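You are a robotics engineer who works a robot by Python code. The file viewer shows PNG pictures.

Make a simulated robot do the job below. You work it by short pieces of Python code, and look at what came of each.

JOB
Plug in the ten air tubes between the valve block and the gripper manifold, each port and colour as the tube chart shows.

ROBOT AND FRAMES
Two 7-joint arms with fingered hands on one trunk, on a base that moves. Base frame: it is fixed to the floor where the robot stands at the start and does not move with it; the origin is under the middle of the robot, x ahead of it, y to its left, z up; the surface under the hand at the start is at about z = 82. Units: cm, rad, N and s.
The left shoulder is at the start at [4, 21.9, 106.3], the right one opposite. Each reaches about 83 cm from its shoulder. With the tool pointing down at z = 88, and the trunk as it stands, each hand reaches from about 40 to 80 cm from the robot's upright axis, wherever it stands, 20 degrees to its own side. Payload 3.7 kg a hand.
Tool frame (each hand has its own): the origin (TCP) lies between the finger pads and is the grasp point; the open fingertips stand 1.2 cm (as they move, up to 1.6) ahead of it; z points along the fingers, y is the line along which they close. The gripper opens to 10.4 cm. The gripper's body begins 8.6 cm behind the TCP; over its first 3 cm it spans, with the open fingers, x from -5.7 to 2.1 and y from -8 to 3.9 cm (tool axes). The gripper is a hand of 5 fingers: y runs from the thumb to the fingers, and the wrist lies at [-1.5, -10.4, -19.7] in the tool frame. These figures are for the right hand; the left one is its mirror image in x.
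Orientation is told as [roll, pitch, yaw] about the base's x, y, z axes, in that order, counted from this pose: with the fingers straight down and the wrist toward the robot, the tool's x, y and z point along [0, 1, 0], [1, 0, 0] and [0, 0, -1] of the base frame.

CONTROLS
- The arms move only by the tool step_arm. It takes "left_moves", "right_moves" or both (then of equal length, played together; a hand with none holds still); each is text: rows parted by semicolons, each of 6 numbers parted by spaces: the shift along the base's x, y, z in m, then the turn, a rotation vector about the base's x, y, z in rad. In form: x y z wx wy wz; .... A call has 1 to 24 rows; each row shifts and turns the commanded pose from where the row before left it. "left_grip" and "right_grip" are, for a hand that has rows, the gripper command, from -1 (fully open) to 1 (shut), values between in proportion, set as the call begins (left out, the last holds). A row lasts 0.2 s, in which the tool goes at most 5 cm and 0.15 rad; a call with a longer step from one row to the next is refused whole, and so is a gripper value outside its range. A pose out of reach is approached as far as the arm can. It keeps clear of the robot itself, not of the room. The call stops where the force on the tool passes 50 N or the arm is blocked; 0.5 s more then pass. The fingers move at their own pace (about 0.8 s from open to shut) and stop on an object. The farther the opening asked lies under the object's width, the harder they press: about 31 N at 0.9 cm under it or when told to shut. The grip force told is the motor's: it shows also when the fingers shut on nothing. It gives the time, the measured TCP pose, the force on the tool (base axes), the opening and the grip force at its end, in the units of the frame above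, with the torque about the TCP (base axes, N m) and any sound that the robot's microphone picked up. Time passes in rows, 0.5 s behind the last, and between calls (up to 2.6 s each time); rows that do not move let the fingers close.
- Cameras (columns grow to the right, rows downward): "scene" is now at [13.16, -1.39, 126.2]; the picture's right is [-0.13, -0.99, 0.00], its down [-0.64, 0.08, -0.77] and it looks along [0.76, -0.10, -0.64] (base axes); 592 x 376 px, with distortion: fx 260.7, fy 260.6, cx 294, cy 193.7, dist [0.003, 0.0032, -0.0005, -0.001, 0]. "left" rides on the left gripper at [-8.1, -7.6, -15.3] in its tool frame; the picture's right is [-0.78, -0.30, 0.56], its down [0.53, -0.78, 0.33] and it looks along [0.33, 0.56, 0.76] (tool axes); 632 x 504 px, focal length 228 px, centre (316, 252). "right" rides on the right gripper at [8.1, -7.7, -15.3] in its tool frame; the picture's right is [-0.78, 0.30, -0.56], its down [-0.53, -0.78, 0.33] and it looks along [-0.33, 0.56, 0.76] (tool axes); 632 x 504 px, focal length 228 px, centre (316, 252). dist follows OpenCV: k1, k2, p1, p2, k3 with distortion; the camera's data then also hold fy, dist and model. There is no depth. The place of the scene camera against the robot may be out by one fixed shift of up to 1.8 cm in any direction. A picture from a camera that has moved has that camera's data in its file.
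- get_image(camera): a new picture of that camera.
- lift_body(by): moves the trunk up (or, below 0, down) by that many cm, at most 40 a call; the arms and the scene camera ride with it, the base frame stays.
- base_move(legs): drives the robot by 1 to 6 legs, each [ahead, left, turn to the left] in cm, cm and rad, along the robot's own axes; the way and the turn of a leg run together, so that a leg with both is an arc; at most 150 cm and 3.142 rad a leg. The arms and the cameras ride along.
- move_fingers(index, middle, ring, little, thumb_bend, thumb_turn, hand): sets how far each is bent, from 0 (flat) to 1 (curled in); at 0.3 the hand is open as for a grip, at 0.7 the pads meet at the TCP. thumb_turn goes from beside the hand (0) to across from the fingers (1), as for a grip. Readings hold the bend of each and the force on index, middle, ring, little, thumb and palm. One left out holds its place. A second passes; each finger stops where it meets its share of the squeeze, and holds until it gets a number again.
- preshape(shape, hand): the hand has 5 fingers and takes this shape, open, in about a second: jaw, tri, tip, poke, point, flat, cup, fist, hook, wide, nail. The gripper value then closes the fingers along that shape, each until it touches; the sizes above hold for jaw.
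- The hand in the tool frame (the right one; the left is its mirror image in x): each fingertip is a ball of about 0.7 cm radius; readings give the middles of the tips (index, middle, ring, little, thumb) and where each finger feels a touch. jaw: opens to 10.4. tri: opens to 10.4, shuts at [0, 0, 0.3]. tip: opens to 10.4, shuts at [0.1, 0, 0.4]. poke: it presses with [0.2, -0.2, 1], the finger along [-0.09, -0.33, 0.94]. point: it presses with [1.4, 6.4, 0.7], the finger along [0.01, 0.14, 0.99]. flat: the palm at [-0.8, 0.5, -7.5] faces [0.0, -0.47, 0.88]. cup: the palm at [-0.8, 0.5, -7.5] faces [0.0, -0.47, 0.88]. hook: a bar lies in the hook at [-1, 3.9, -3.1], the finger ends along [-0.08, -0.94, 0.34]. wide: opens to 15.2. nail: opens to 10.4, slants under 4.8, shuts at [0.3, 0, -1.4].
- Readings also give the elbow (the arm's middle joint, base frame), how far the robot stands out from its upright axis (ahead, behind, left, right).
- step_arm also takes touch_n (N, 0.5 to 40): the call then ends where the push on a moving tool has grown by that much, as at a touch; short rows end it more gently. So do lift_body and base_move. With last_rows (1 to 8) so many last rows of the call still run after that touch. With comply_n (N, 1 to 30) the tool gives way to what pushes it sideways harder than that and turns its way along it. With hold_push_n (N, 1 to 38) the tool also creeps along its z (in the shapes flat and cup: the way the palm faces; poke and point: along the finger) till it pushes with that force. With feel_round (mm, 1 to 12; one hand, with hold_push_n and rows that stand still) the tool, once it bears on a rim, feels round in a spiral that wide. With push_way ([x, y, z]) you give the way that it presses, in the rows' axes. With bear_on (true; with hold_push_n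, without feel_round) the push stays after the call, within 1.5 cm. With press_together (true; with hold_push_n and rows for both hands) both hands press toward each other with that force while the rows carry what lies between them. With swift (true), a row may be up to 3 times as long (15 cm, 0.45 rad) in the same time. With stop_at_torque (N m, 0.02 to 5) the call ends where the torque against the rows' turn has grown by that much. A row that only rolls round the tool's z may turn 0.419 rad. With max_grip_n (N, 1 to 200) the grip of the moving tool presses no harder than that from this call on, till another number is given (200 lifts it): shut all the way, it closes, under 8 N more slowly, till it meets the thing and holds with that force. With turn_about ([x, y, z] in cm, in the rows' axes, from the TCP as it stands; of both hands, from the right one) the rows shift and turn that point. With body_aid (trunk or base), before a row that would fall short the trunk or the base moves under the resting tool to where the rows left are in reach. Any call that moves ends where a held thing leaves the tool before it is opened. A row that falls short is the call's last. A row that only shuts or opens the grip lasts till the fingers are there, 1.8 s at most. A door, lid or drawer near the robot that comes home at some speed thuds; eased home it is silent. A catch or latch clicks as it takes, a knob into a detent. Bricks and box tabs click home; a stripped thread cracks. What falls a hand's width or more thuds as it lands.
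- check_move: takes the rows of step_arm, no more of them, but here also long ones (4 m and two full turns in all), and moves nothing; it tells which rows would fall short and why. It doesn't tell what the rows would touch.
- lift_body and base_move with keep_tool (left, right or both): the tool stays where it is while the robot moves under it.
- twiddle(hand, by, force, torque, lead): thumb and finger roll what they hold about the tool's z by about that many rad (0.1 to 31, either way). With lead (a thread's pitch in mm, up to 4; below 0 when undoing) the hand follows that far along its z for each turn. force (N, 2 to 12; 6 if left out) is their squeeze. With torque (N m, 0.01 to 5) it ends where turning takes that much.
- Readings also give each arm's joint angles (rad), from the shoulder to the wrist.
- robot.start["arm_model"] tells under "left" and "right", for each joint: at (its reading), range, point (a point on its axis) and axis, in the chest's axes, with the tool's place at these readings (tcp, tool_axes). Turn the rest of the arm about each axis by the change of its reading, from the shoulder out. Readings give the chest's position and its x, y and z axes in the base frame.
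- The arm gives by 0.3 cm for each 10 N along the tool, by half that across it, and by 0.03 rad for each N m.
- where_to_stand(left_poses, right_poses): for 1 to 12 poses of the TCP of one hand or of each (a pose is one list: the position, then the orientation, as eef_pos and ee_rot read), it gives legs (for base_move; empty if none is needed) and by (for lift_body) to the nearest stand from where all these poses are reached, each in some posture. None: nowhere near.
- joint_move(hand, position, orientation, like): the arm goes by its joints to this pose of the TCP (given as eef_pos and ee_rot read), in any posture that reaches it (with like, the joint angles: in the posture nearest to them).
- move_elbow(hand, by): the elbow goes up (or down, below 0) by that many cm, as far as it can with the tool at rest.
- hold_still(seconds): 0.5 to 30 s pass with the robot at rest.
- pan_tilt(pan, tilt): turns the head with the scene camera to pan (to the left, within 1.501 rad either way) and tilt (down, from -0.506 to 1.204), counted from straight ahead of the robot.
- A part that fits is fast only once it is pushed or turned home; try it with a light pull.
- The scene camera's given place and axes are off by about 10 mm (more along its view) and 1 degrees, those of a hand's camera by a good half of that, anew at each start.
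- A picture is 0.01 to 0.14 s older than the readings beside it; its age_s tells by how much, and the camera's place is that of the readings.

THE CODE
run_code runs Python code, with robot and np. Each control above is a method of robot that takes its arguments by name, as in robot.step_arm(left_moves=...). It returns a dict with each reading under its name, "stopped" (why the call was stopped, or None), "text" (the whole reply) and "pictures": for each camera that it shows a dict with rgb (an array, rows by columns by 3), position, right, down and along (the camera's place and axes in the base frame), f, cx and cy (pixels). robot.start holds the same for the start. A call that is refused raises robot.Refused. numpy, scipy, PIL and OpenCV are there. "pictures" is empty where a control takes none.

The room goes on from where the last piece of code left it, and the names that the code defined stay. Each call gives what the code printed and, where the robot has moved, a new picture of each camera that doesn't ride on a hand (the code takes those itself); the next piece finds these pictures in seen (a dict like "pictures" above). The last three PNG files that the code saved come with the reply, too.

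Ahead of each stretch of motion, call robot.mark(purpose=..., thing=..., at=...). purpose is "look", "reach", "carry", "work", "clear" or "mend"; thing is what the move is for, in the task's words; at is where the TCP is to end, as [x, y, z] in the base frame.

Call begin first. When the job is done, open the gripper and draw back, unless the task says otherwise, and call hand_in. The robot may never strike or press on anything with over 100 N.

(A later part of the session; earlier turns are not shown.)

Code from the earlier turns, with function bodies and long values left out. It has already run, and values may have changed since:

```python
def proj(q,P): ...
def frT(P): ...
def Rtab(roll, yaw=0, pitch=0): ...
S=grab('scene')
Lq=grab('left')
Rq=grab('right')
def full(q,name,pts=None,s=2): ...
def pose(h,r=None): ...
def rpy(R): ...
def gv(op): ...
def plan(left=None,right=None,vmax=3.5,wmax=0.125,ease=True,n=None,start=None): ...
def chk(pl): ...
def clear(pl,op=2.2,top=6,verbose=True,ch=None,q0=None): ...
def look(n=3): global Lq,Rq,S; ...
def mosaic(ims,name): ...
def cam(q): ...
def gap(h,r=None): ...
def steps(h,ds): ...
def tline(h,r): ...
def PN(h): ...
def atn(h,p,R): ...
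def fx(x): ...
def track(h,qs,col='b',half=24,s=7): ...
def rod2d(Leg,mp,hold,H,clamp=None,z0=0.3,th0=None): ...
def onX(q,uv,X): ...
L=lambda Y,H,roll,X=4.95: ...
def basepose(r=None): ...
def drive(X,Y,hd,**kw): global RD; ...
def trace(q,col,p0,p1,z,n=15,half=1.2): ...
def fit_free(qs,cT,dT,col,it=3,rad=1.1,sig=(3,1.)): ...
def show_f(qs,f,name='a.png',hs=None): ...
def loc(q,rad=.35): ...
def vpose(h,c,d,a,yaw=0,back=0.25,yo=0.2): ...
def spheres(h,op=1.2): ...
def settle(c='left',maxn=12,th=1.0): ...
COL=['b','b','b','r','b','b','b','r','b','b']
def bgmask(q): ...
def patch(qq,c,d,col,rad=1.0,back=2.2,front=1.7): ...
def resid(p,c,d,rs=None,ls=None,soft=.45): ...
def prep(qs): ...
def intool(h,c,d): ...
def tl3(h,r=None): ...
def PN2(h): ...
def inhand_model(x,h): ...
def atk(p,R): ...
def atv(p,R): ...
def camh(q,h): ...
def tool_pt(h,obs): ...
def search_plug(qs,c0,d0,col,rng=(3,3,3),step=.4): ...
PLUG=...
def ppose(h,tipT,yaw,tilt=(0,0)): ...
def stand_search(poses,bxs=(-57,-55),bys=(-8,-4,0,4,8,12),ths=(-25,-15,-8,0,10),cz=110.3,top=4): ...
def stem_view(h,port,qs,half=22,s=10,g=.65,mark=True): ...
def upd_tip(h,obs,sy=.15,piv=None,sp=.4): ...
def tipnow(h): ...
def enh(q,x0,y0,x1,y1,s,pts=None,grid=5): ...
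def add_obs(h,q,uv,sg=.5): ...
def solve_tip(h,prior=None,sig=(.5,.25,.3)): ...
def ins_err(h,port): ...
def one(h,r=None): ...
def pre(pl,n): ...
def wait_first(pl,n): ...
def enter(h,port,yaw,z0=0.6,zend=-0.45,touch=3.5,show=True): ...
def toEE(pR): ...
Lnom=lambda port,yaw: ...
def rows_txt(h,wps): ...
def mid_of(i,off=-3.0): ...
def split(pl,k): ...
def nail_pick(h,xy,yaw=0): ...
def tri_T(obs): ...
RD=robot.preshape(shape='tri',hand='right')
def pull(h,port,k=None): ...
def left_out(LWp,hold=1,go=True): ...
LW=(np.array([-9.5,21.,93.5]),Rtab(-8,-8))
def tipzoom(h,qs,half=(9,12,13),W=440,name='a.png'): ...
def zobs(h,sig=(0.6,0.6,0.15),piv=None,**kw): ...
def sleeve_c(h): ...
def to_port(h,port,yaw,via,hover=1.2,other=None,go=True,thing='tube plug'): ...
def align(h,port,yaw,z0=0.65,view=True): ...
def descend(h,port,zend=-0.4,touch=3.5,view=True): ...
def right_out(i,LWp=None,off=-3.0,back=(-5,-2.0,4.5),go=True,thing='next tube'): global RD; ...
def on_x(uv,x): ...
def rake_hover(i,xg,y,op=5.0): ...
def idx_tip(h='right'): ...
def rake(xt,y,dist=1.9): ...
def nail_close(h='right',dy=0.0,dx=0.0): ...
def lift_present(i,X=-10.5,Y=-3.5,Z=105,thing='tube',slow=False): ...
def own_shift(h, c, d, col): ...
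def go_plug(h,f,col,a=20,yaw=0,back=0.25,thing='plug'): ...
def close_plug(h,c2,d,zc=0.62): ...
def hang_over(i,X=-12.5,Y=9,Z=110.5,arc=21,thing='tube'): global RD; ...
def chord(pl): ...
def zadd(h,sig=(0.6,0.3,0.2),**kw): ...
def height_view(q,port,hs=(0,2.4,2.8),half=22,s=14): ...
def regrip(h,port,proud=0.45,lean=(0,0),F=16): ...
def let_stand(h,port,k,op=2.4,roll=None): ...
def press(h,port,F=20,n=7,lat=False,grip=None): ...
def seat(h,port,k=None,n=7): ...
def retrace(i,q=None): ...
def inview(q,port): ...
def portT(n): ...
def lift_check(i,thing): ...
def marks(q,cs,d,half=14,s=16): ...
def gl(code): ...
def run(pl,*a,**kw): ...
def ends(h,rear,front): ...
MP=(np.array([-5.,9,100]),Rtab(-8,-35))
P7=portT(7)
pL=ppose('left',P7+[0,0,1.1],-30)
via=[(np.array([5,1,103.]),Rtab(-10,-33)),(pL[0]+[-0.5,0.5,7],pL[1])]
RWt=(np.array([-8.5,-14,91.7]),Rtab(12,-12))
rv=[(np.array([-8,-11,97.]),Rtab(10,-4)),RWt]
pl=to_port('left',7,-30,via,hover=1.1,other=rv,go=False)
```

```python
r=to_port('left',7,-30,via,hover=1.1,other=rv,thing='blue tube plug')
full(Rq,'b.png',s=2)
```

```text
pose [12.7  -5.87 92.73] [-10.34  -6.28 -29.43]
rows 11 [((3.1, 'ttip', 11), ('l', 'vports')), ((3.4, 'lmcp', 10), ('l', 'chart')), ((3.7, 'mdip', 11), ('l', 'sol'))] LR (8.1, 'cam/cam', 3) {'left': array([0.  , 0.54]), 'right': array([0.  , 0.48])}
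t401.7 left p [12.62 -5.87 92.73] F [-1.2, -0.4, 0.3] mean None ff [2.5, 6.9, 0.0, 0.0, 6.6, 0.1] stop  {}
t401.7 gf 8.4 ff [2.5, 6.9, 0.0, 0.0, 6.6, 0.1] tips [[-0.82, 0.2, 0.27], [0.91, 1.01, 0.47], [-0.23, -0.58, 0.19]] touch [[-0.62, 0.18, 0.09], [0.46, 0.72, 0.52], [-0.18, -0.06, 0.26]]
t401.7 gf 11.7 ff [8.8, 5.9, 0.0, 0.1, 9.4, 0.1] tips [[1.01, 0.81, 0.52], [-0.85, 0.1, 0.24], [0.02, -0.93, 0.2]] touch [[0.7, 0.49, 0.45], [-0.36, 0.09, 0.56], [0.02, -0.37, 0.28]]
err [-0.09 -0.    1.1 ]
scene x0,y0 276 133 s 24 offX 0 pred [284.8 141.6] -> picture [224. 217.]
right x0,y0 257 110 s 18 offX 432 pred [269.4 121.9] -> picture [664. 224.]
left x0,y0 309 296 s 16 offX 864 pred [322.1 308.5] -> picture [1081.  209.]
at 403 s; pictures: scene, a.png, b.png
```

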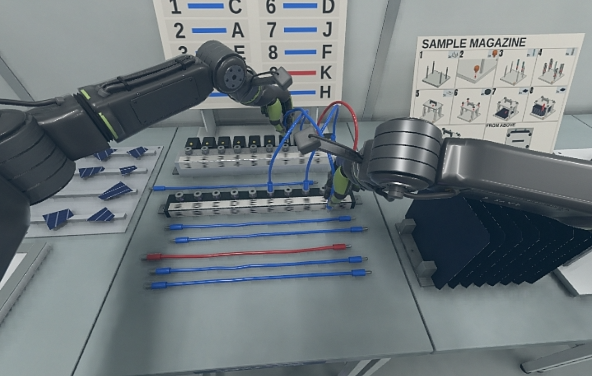

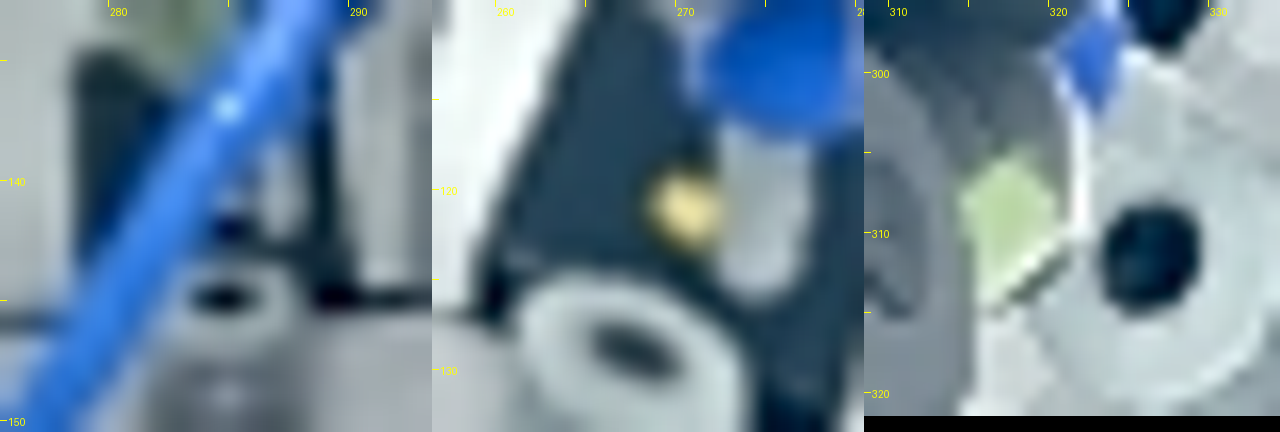

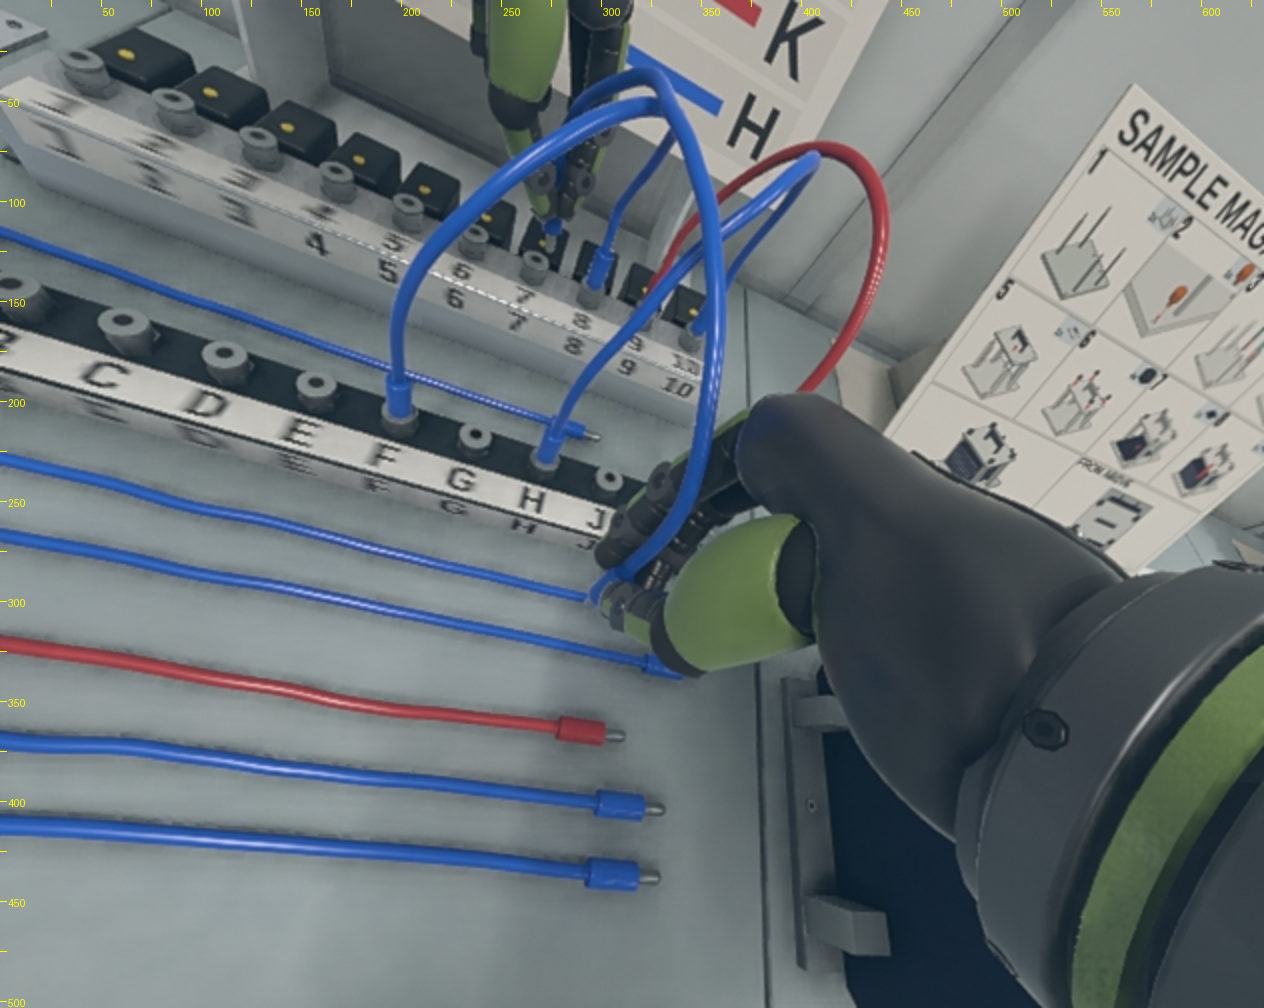

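```python
PLUG['left']['tip'][2]=3.26
zobs('left',sig=(0.9,0.6,0.1),right=(758,255,0.4),scene=(282,208,0.5)); print(ins_err('left',7))
tipzoom('left',[Lq],half=(10,12,12),W=720)
```

```text
left tip [0.04 0.28 3.26] sd [0.11 0.14 0.1 ] d [ 0.04 -0.07  1.  ] res [-0.2 -0.1  0.5  0.1 -0.7  0.5  0. ] | world [12.89 -6.66 89.56]
[-0.13 -0.66  1.2 ]
left x0,y0 314 290 s 30 offX 0 pred [326.5 302.4] -> picture [389. 388.]
at 403 s; pictures: a.png
```

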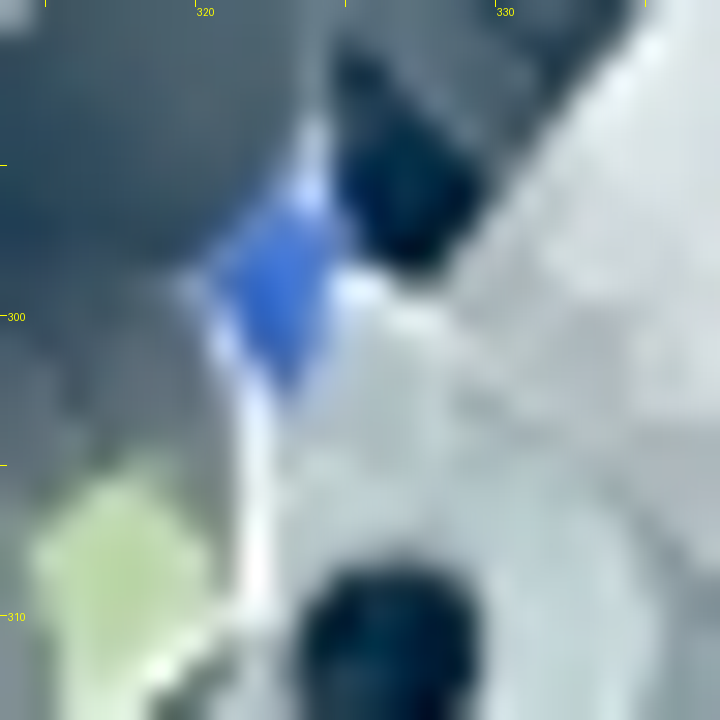

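```python
robot.mark(purpose='work',thing='blue tube plug into valve port 7',at=list(frT(ppose('left',P7+[0,0,-1.0],-30)[0])))
align('left',7,-30,z0=0.62)
```

```text
aligned [-0.03 -0.13  0.6 ]
t404.1 gf 8.4 ff [4.4, 8.1, 0.0, 0.0, 6.0, 0.0] tips [[-0.91, 0.2, 0.14], [0.89, 1.02, 0.48], [-0.23, -0.58, 0.19]] touch [[-0.61, 0.37, 0.12], [0.45, 0.72, 0.54], [-0.1, -0.04, 0.16]]
scene x0,y0 276 134 s 24 offX 0 pred [285.2 143. ] -> picture [233. 229.]
right x0,y0 257 114 s 18 offX 432 pred [269.4 125.5] -> picture [665. 216.]
left x0,y0 315 289 s 16 offX 864 pred [327.7 301.8] -> picture [1075.  213.]
at 404 s; pictures: scene, a.png
```

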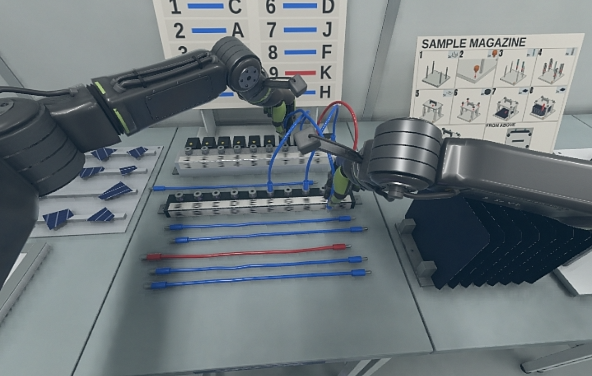

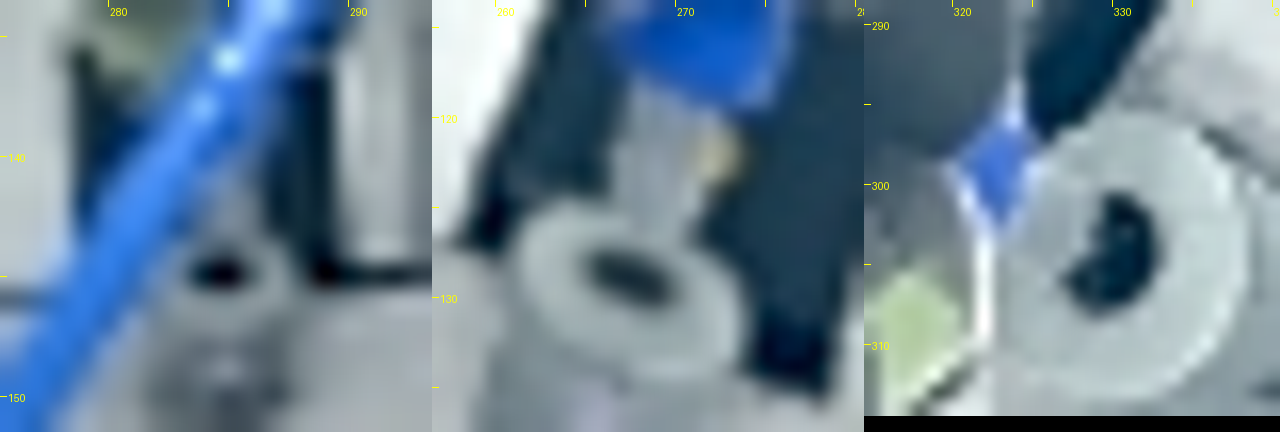

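```python
zobs('left',sig=(0.5,0.5,0.12),right=(654,205,0.4),scene=(232,220,0.6),left=(1047,210,0.4)); print(ins_err('left',7))
r=descend('left',7)
```

```text
left tip [0.3  0.53 3.39] sd [0.06 0.06 0.08] d [0.12 0.01 0.99] res [ 0.7 -0.8 -0.6 -0.1  0.4  0.4  0.5  0.5  1.1] | world [13.33 -6.04 88.83]
[ 0.32 -0.05  0.48]
t405.8 left p [12.26 -5.66 91.71] F [-0.6, -0.5, 0.1] mean None ff [1.9, 7.8, 0.0, 0.1, 8.9, 0.0] stop stopped in row 5 (left hand): the force on the tool changed  {}
err [-0.04  0.1  -0.01]
t405.8 gf 12.3 ff [1.9, 7.8, 0.0, 0.1, 8.9, 0.0] tips [[-0.81, 0.2, 0.3], [1.06, 0.96, 0.43], [-0.09, -0.56, 0.22]] touch [[-0.49, 0.37, 0.85], [0.62, 0.74, 0.49], [-0.06, 0.05, 0.13]]
at 406 s; pictures: scene, a.png
```

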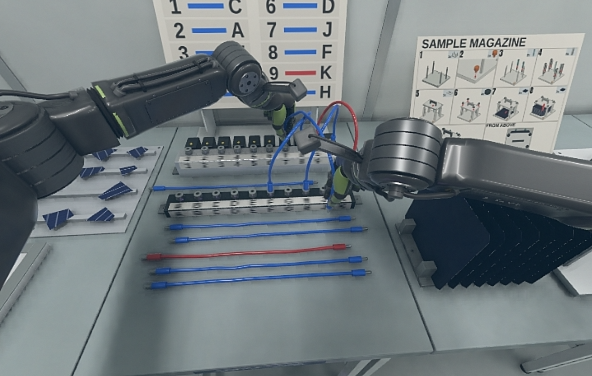

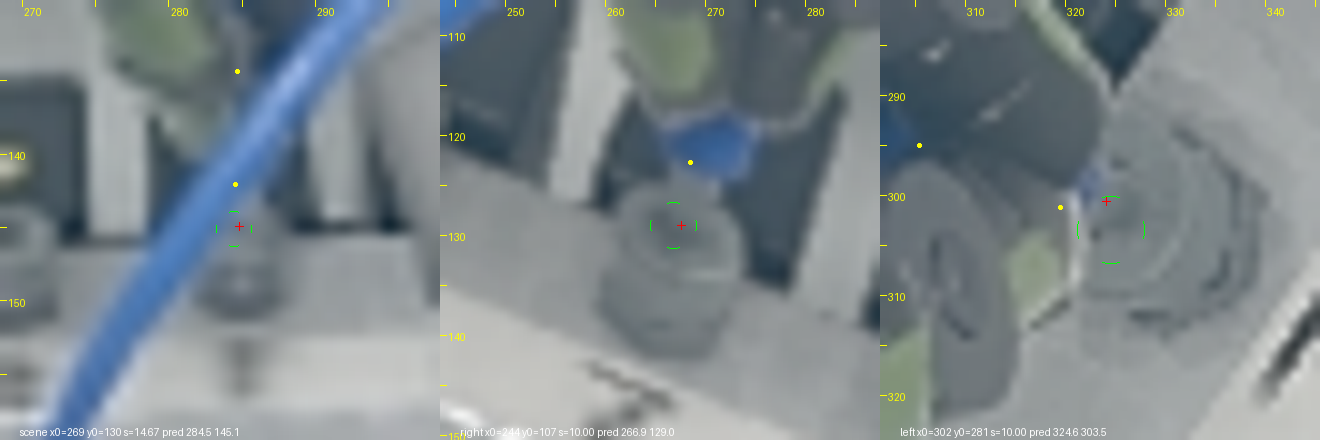

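```python
r=run(steps('left',[[0,0,-0.2],[0,0,-0.2]]),show=False); one('left',r); print(ins_err('left',7)); print(tl3('left'))
look(3); prep([S,Lq,Rq]); mosaic([height_view(Rq,7,hs=(0,),half=16,s=14),height_view(Lq,7,hs=(0,),half=20,s=11)],'a.png')
```

```text
t407.1 left p [12.28 -5.64 91.47] F [0.8, 0.1, 1.5] mean None ff [5.8, 10.5, 0.1, 0.1, 5.3, 0.0] stop  {}
[-0.01  0.12 -0.25]
t407.1 gf 11.4 ff [5.8, 10.5, 0.1, 0.1, 5.3, 0.0] tips [[-0.86, 0.08, 0.26], [1.01, 1.14, 0.51], [-0.23, -0.53, 0.17]] touch [[-0.51, 0.32, 0.46], [0.63, 0.78, 0.7], [-0.05, 0.09, 0.18]]
at 407 s; pictures: scene, a.png
```

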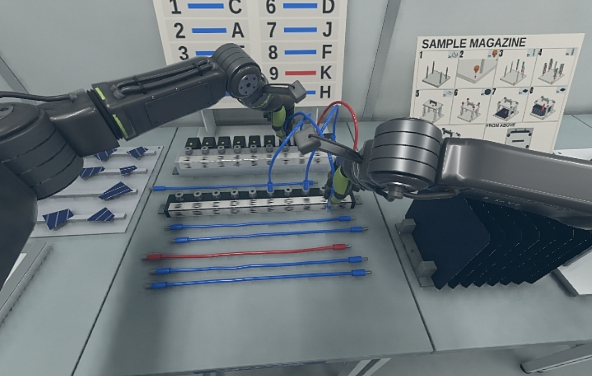

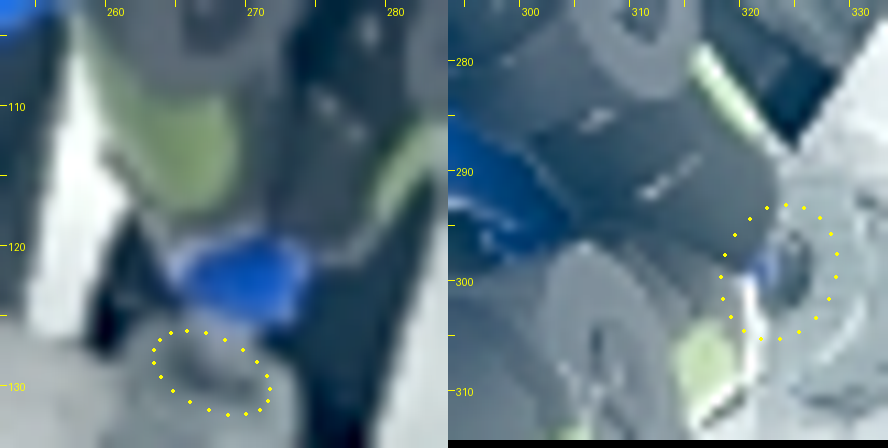

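```python
print(seat('left',7))
```

```text
t408.8 left p [12.37 -5.75 90.11] F [0.8, 2.1, 16.3] mean [1.19, 1.43, 10.68] ff [8.2, 15.2, 0.0, 0.1, 12.4, 0.1] stop  {'heard': 'snap'}
err [ 0.13 -0.02 -1.6 ]
t408.8 gf 11.9 ff [8.2, 15.2, 0.0, 0.1, 12.4, 0.1] tips [[-0.83, 0.07, 0.27], [0.85, 1.08, 0.4], [-0.09, -0.46, 0.14]] touch [[-0.48, 0.28, 0.31], [0.61, 0.82, 0.77], [-0.04, -0.01, 0.14]]
t410.4 left p [12.4  -5.56 90.65] F [0.6, 0.8, -9.2] mean [0.76, 0.76, -8.71] ff [8.0, 13.2, 0.1, 0.0, 7.5, 0.2] stop  {}
dz 1.94 rose 0.54
t410.4 gf 12.0 ff [8.0, 13.2, 0.1, 0.0, 7.5, 0.2] tips [[-0.77, 0.18, 0.21], [0.9, 1.04, 0.48], [-0.12, -0.39, 0.06]] touch [[-0.42, 0.48, 0.5], [0.61, 0.87, 0.77], [-0.1, 0.06, 0.26]]
True
at 410 s; pictures: scene, a.png
```

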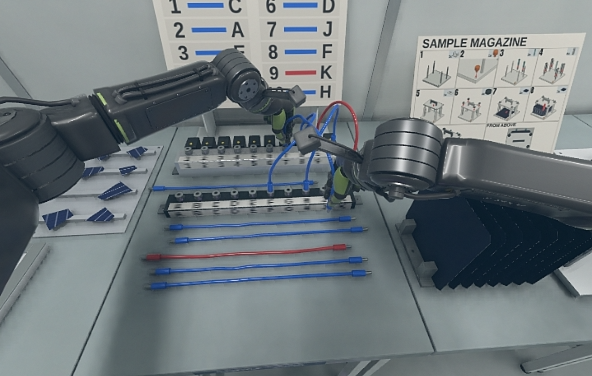

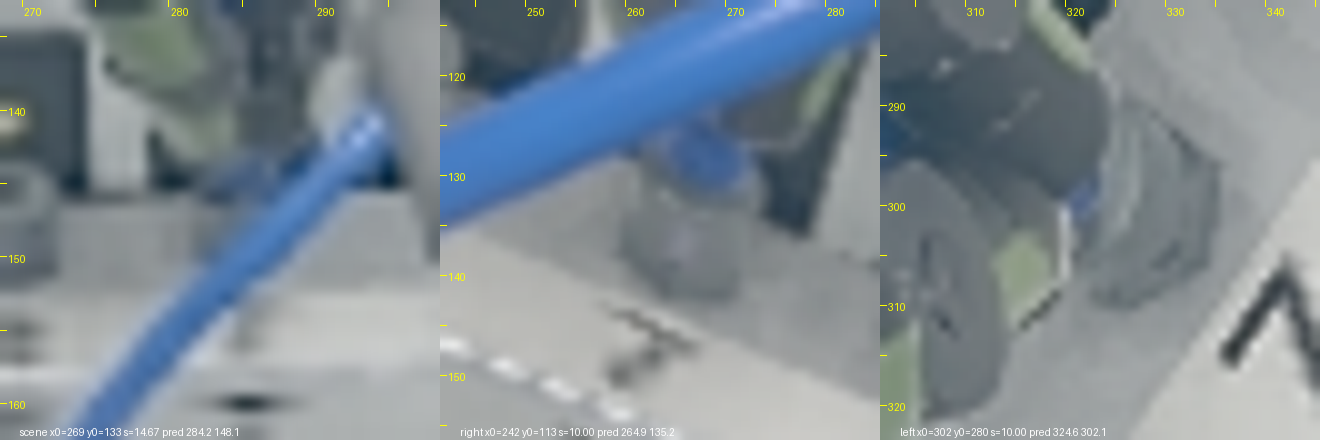

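```python
VP=(np.array([-8.,10,93.5]),Rtab(-4,-28))
left_out(VP,hold=0)
look(3); prep([S,Lq,Rq]); tipzoom('right',[S,Lq,Rq]); full(Lq,'b.png',s=2)
```

```text
rows 11 [((1.3, 'itip', 0), ('l', 'vports')), ((1.7, 'mdip', 0), ('l', 'sol')), ((2.4, 'ttip', 0), ('l', 'valve'))] LR (8.4, 'cam/imcp', 0) {'left': array([0.  , 0.31]), 'right': array([0.  , 0.46])}
t415.6 left p [-8.21  9.82 93.91] F [0.8, 0.2, -0.8] mean None ff [0.0, 0.0, 0.0, 0.1, 0.0, 0.0] stop  {}
t415.6 gf 12.0 ff [8.7, 6.0, 0.0, 0.0, 9.5, 0.1] tips [[1.01, 0.81, 0.52], [-0.85, 0.1, 0.24], [0.02, -0.93, 0.2]] touch [[0.65, 0.53, 0.36], [-0.4, 0.09, 0.51], [0.05, -0.3, 0.23]]
scene x0,y0 320 202 s 24 offX 0 pred [329.3 211.5] -> picture [236. 240.]
left x0,y0 473 102 s 18 offX 432 pred [485.  113.8] -> picture [658. 221.]
right x0,y0 284 292 s 16 offX 864 pred [297.  305.4] -> picture [1080.  222.]
at 416 s; pictures: scene, a.png, b.png
```

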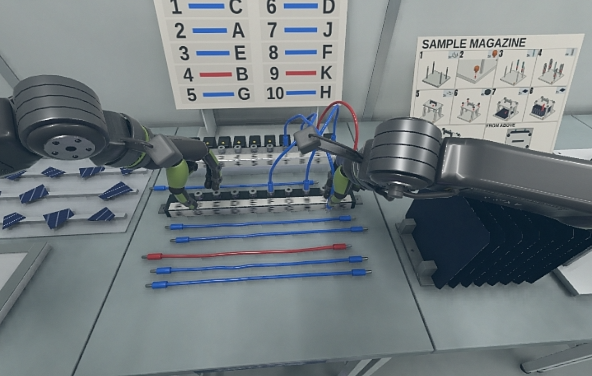

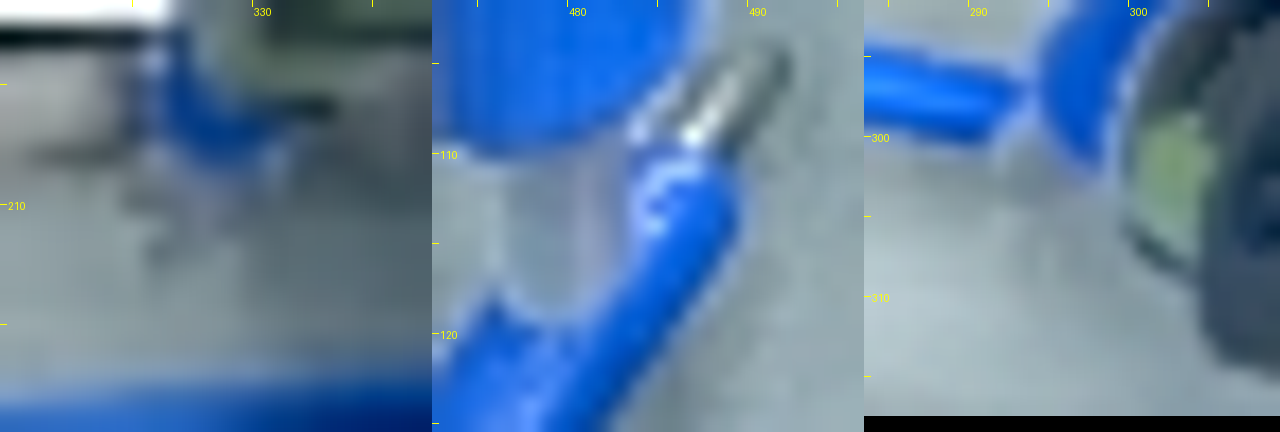

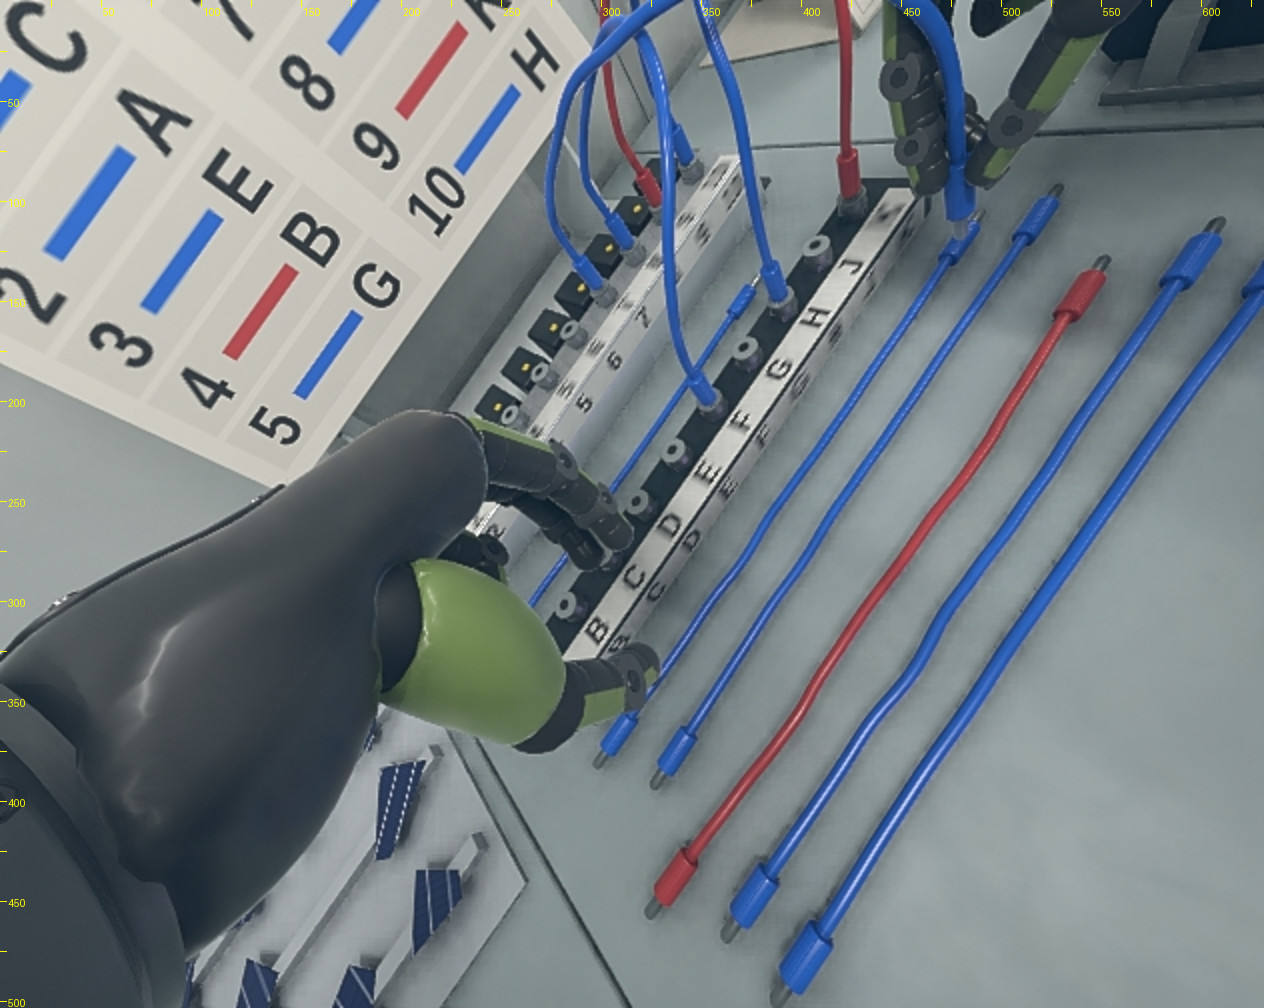

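```python
zobs('right',sig=(0.6,0.6,0.4),left=(566,262,0.5),right=(1050,180,0.7),scene=(195,235,0.7))
pJ=portT('J')
r=to_port('right','J',-28,[ppose('right',pJ+[-3,0,2.4],-22)],hover=0.85,thing='blue tube plug')
full(Rq,'b.png',s=2)
```

```text
right tip [-0.46 -0.04  3.78] sd [0.09 0.06 0.09] d [-0.18 -0.08  0.98] res [ 0.1 -0.  -0.9 -0.1  1.5 -0.8  0.1  0.7  0.7] | world [ -8.64 -13.59  87.91]
pose [ -0.34 -14.05  90.42] [ 10.2   -4.68 -28.42]
rows 4 [((3.4, 'mdip', 4), ('r', 'mports')), ((4.7, 'ttip', 4), ('r', 'man')), ((5.5, 'fa2', 0), ('r', 'stack'))] LR (10.1, 'imcp/cam', 4) {'left': array([0.  , 0.31]), 'right': array([0.  , 0.47])}
t416.9 right p [ -0.28 -13.96  90.31] F [0.4, 0.4, -0.4] mean None ff [8.6, 5.6, 0.1, 0.1, 9.4, 0.0] stop  {}
t416.9 gf 0.1 ff [0.1, 0.0, 0.0, 0.0, 0.0, 0.1] tips [[-0.76, 2.54, 0.38], [0.9, 2.49, 0.4], [0.03, -2.6, 0.32]] touch []
t416.9 gf 12.2 ff [8.6, 5.6, 0.1, 0.1, 9.4, 0.0] tips [[1.01, 0.81, 0.52], [-0.85, 0.1, 0.24], [0.02, -0.93, 0.2]] touch [[0.71, 0.57, 0.42], [-0.41, 0.1, 0.56], [-0.01, -0.29, 0.31]]
err [0.06 0.09 0.74]
scene x0,y0 314 176 s 24 offX 0 pred [323.2 184.9] -> picture [232. 225.]
left x0,y0 393 105 s 18 offX 432 pred [405.1 117.2] -> picture [659. 229.]
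right x0,y0 283 288 s 16 offX 864 pred [295.6 301.2] -> picture [1074.  220.]
at 417 s; pictures: scene, a.png, b.png
```

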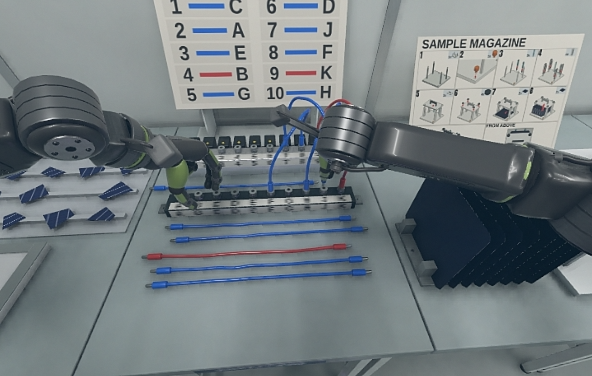

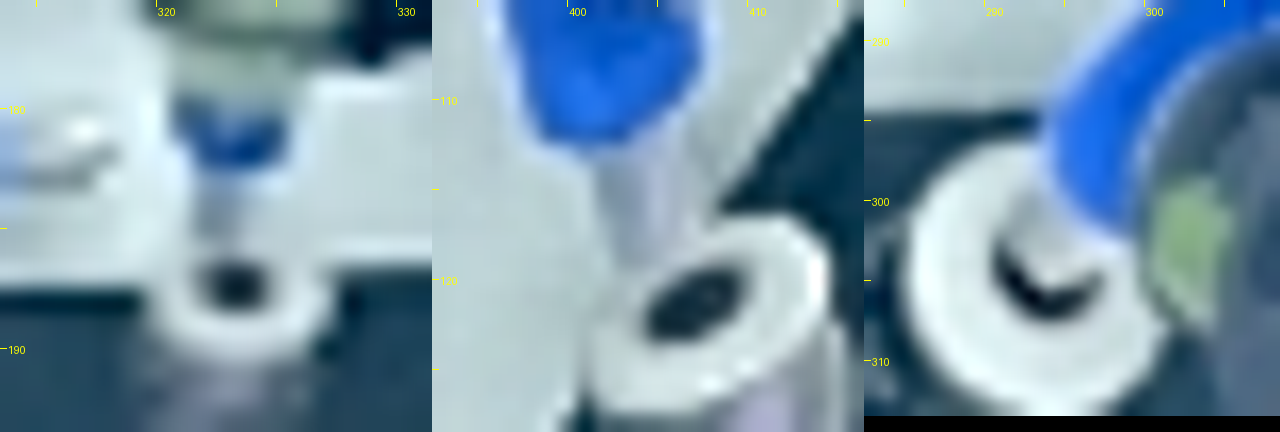

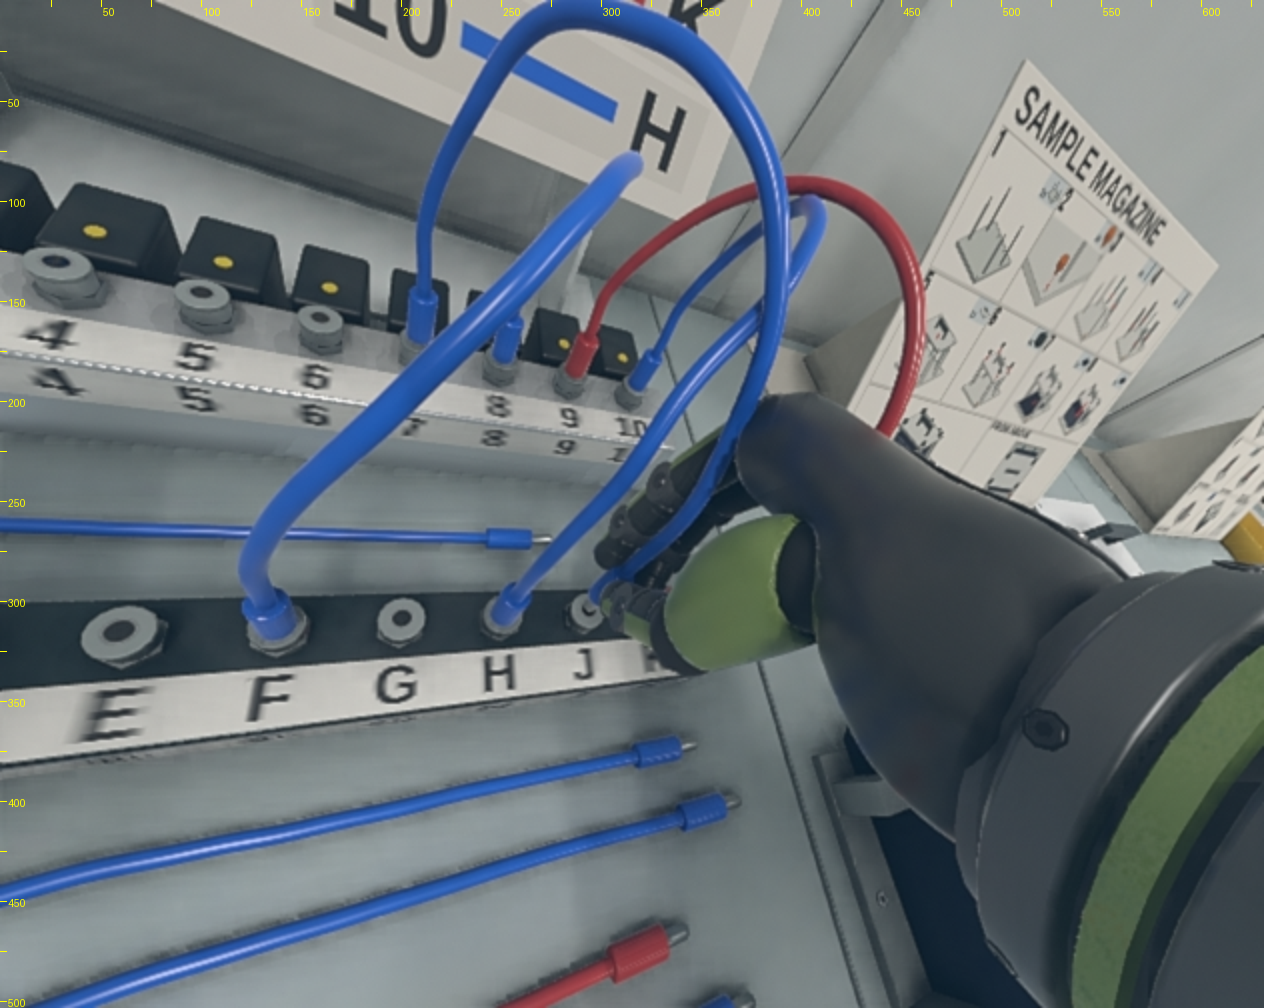

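```python
zobs('right',sig=(0.5,0.5,0.12),left=(655,230,0.4),right=(1058,235,0.4),scene=(228,228,0.6)); print(ins_err('right','J'))
robot.mark(purpose='work',thing='blue tube plug into manifold port J',at=list(frT(pose('right')[0]+[0,0,-1.9])))
r=descend('right','J')
```

```text
right tip [-0.45 -0.12  3.72] sd [0.05 0.06 0.08] d [-0.19 -0.11  0.98] res [ 1.2  0.  -0.6 -0.8  0.  -0.1  0.  -0.2 -0.5] | world [ -0.02 -13.85  86.57]
[-0.02  0.14  0.79]
t418.6 right p [ -0.19 -14.19  89.24] F [-0.5, -1.4, 2.1] mean None ff [9.3, 7.4, 0.0, 0.0, 9.4, 0.0] stop  {}
err [ 0.08 -0.09 -0.28]
t418.6 gf 12.3 ff [9.3, 7.4, 0.0, 0.0, 9.4, 0.0] tips [[1.01, 0.81, 0.52], [-0.87, 0.15, 0.1], [-0.06, -0.76, 0.23]] touch [[0.77, 0.48, 0.38], [-0.36, -0.03, 0.54], [0.04, -0.25, 0.22]]
at 419 s; pictures: scene, a.png
```

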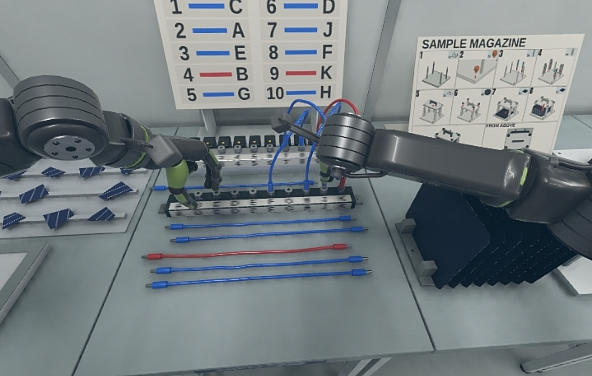

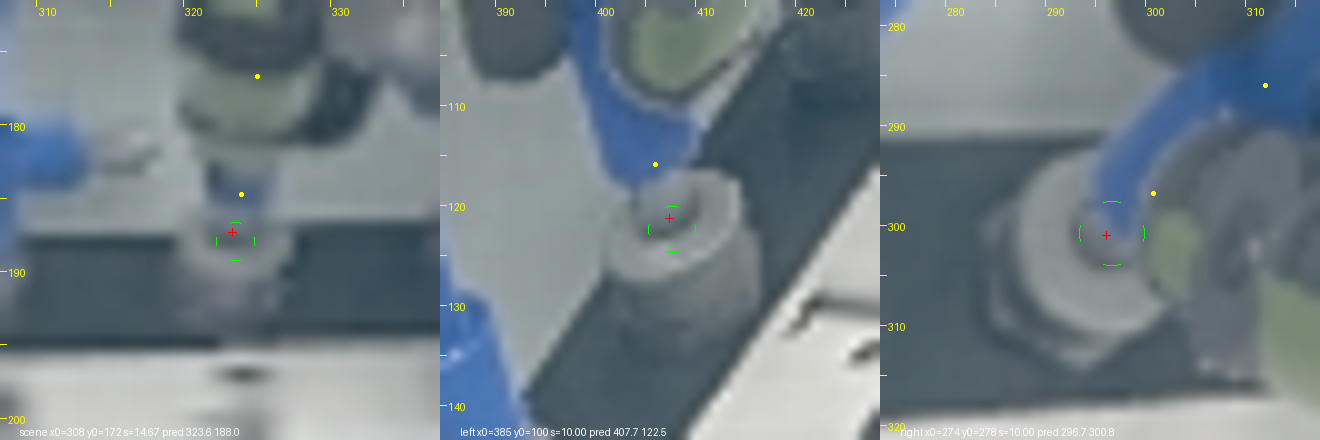

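```python
print(seat('right','J',k=13.5))
```

```text
t420.4 right p [ -0.19 -14.02  87.81] F [-4.3, -0.4, 11.5] mean [-1.8, -0.76, 10.51] ff [9.9, 8.3, 0.1, 0.0, 12.2, 0.0] stop  {'heard': 'snap'}
err [ 0.11  0.08 -1.71]
t420.4 gf 11.6 ff [9.9, 8.3, 0.1, 0.0, 12.2, 0.0] tips [[1.01, 0.81, 0.52], [-0.88, -0.2, 0.01], [0.01, -0.71, 0.18]] touch [[0.6, 0.65, 0.41], [-0.4, 0.12, 0.43], [-0.01, -0.24, 0.34]]
t421.4 right p [ -0.29 -14.13  87.91] F [-2.1, 1.5, -6.8] mean [-2.43, 1.34, -6.24] ff [9.1, 6.1, 0.0, 0.0, 8.1, 0.0] stop  {}
dz 1.22 rose 0.10
t421.4 gf 12.0 ff [9.1, 6.1, 0.0, 0.0, 8.1, 0.0] tips [[1.01, 0.81, 0.52], [-0.96, -0.07, -0.04], [0.01, -0.71, 0.18]] touch [[0.66, 0.65, 0.38], [-0.42, 0.09, 0.28], [0.01, -0.16, 0.32]]
True
at 421 s; pictures: scene, a.png
```

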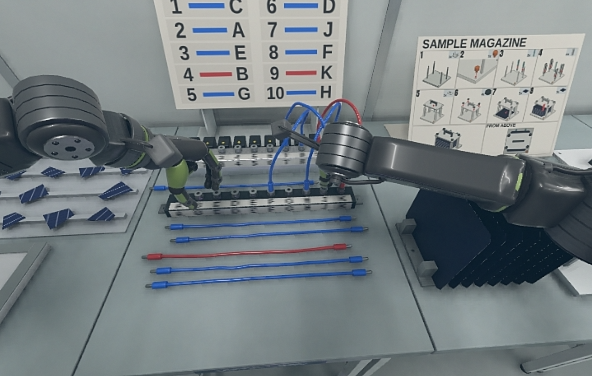

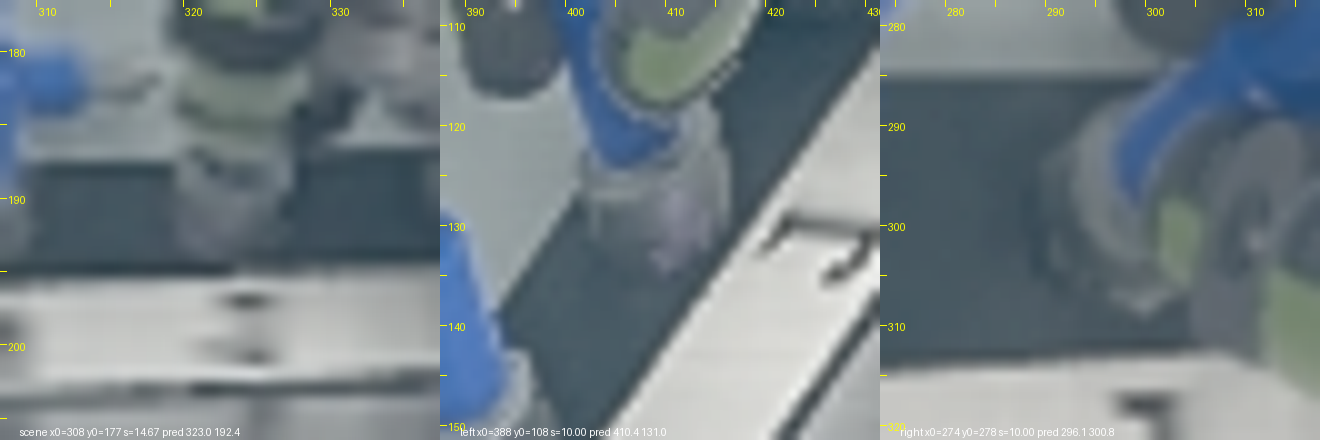

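```python
keyposes=[('left',(portT(6)+[0,0,2],Rtab(-5,-30))),('left',(portT(1)+[0,0,2],Rtab(-5,-35))),('left',(np.array([-12.5,10,90.]),Rtab(10,-5,4))),('left',(np.array([-12.5,9,110.5]),Rtab(0))),('left',(np.array([-9.5,21,93.5]),Rtab(-8,-8))),
 ('right',(portT('A')+[0,0,2],Rtab(8,-30,-6))),('right',(portT('G')+[0,0,2],Rtab(8,-28))),('right',(np.array([-22.5,-2,81.4]),Rtab(0))),('right',atk([-12,-6.6,104.3],Rtab(45))),('right',atn('right',[-10.5,-3.5,105],Rtab(5,0,10)))]
stand_search(keyposes,bxs=(-56,-54.5),bys=(-3,1,4,7,9),ths=(-12,-8,-4,0,4),top=8)
for yaw in (-20,-30):
    c_=robot.check_move(right_moves=rows_txt('right',[(np.array([-8,-5,92.]),Rtab(8,-10)),(portT('D')+[0,0,2],Rtab(10,yaw,-6))])); print(c_['text'][:150])
```

```text
(0.09, -56, 9, -8, [(0.41, 0.62, 0.0), (0.95, 1.04, 0.0), (0.43, 2.08, 0.0), (0.48, 1.94, 0.0), (0.25, 2.26, 0.0), (0.09, 1.11, 0.0), (0.71, 1.65, 0.0), (0.1, 2.41, 0.0), (0.42, 2.09, 0.0), (0.64, 1.84, 0.0)])
   (0.08, -54.5, 1, 4, [(0.31, 0.57, 0.0), (0.74, 0.77, 0.0), (0.38, 2.13, 0.0), (0.53, 1.97, 0.0), (0.36, 2.15, 0.0), (0.1, 1.06, 0.0), (0.59, 1.82, 0.0), (0.08, 2.44, 0.0), (0.16, 2.35, 0.0), (0.53, 1.98, 0.0)])
   (0.08, -56, 7, -4, [(0.32, 0.51, 0.0), (0.86, 0.92, 0.0), (0.44, 2.07, 0.0), (0.5, 1.93, 0.0), (0.3, 2.21, 0.0), (0.11, 1.11, 0.0), (0.7, 1.7, 0.0), (0.08, 2.43, 0.0), (0.35, 2.17, 0.0), (0.62, 1.88, 0.0)])
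   (0.05, -54.5, 4, 0, [(0.36, 0.65, 0.0), (0.84, 0.92, 0.0), (0.38, 2.13, 0.0), (0.51, 1.98, 0.0), (0.3, 2.21, 0.0), (0.11, 1.13, 0.0), (0.63, 1.8, 0.0), (0.05, 2.46, 0.0), (0.22, 2.29, 0.0), (0.55, 1.97, 0.0)])
   (0.04, -54.5, 7, -4, [(0.41, 0.7, 0.0), (0.92, 1.04, 0.0), (0.39, 2.12, 0.0), (0.49, 1.97, 0.0), (0.24, 2.27, 0.0), (0.13, 1.18, 0.0), (0.67, 1.77, 0.0), (0.04, 2.47, 0.0), (0.29, 2.22, 0.0), (0.57, 1.94, 0.0)])
   (0.04, -54.5, 7, -8, [(0.55, 0.86, 0.0), (0.96, 1.15, 0.0), (0.34, 2.18, 0.0), (0.46, 2.02, 0.0), (0.19, 2.33, 0.0), (0.04, 1.1, 0.0), (0.71, 1.7, 0.0), (0.09, 2.43, 0.0), (0.35, 2.17, 0.0), (0.63, 1.88, 0.0)])
   (0.03, -54.5, 4, -4, [(0.51, 0.82, 0.0), (0.94, 1.04, 0.0), (0.33, 2.19, 0.0), (0.48, 2.03, 0.0), (0.24, 2.27, 0.0), (0.03, 1.04, 0.0), (0.66, 1.73, 0.0), (0.1, 2.42, 0.0), (0.28, 2.24, 0.0), (0.6, 1.91, 0.0)])
   (0.03, -56, 7, -8, [(0.49, 0.72, 0.0), (0.95, 1.04, 0.0), (0.38, 2.13, 0.0), (0.47, 1.98, 0.0), (0.24, 2.27, 0.0), (0.03, 1.02, 0.0), (0.72, 1.63, 0.0), (0.13, 2.38, 0.0), (0.4, 2.11, 0.0), (0.65, 1.82, 0.0)])
every row is in reach
right fingertips at the last pose, as now bent (base frame): [[69.2, 13.7, 88.0], [67.9, 12.0, 88.0], [66.2, 9.4, 94.1], [65.8, 
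right hand would fall short: row 2 (row 2: the arm would meet the other arm; short by 1.4 cm and 0.035 rad; the last pose is in reach with the trunk m
at 421 s; pictures: scene
```

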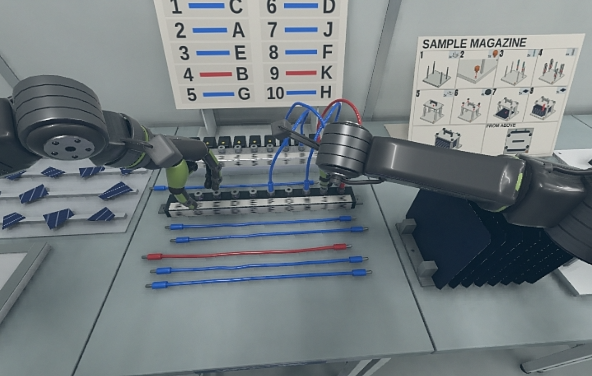

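```python
def right_out(i,LWp=None,off=-3.0,back=(-5,-2.0,4.5),go=True,thing='next tube',dx=0.0):
    global RD
    m=mid_of(i,off); p0,R0_=pose('right')
    HOV=atn('right',[m[0]+dx,m[1],87.0],Rtab(0))
    w2=p0+np.array(back); w3=(w2+HOV[0])/2; w3[2]=max(w3[2],HOV[0][2]+2.5)+1
    kw=dict(right=[(p0+[0,0,2.2],R0_),(w2,Rtab(0,rpy(R0_)[2]+8)),(w3,Rtab(0,-10)),HOV])
    if LWp is not None: kw['left']=[LWp]
    pl=plan(**kw); o=clear(pl,op=4,top=4); chk(pl)
    if not go or o[0]['LR'][0]<1.5: return pl
    robot.mark(purpose='clear',thing='plug seated in the manifold',at=list(frT(w2)))
    pl=wait_first(pl,2)
    r=run(pl,right_grip=gv(3.2),show=False); one('right',r)
    robot.mark(purpose='reach',thing=thing,at=list(frT(atn('right',[m[0]+dx,m[1],82.4],Rtab(0))[0])))
    RD=robot.preshape(shape='nail',hand='right')
    look(2); prep([S,Lq,Rq])
    T=trace(Rq,COL[i],[m[0],m[1]+4],[m[0],m[1]-2],82.33,n=7); print(m,T[:,0],'loc',Rq['e'][:3],len(Rq['obs']))
    if i>1:
        m2=mid_of(i-1,off); print('neighbour',trace(Rq,COL[i-1],[m2[0],m[1]+4],[m2[0],m[1]-2],82.33,n=7)[:,0])
    full(Rq,'a.png',s=2)
    return T
T=right_out(5,LWp=LW,back=(-5,-0.8,4.5),thing='blue tube for 6-D',dx=-2.4)
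```

```text
rows 11 [((1.1, 'mdip', 0), ('r', 'mports')), ((2.1, 'ttip', 0), ('r', 'man')), ((2.4, 'mdip', 11), ('r', 'table')), ((4.3, 'fa3', 0), ('r', 'stack'))] LR (8.7, 'cam/cam', 7) {'left': array([0.  , 0.23]), 'right': array([0.  , 0.29])}
t426.4 right p [-21.39  -3.3   86.04] F [0.0, 0.2, -0.1] mean None ff [0.0, 0.0, 0.0, 0.1, 0.1, 0.1] stop  {}
[-19.04  -2.99] [-19.03 -19.05 -19.04 -19.06 -19.07 -19.09 -19.09] loc [-0.07 -0.04  0.  ] 14
neighbour [-16.49 -16.52 -16.53 -16.58 -16.6  -16.61 -16.62]
at 430 s; pictures: scene, a.png
```

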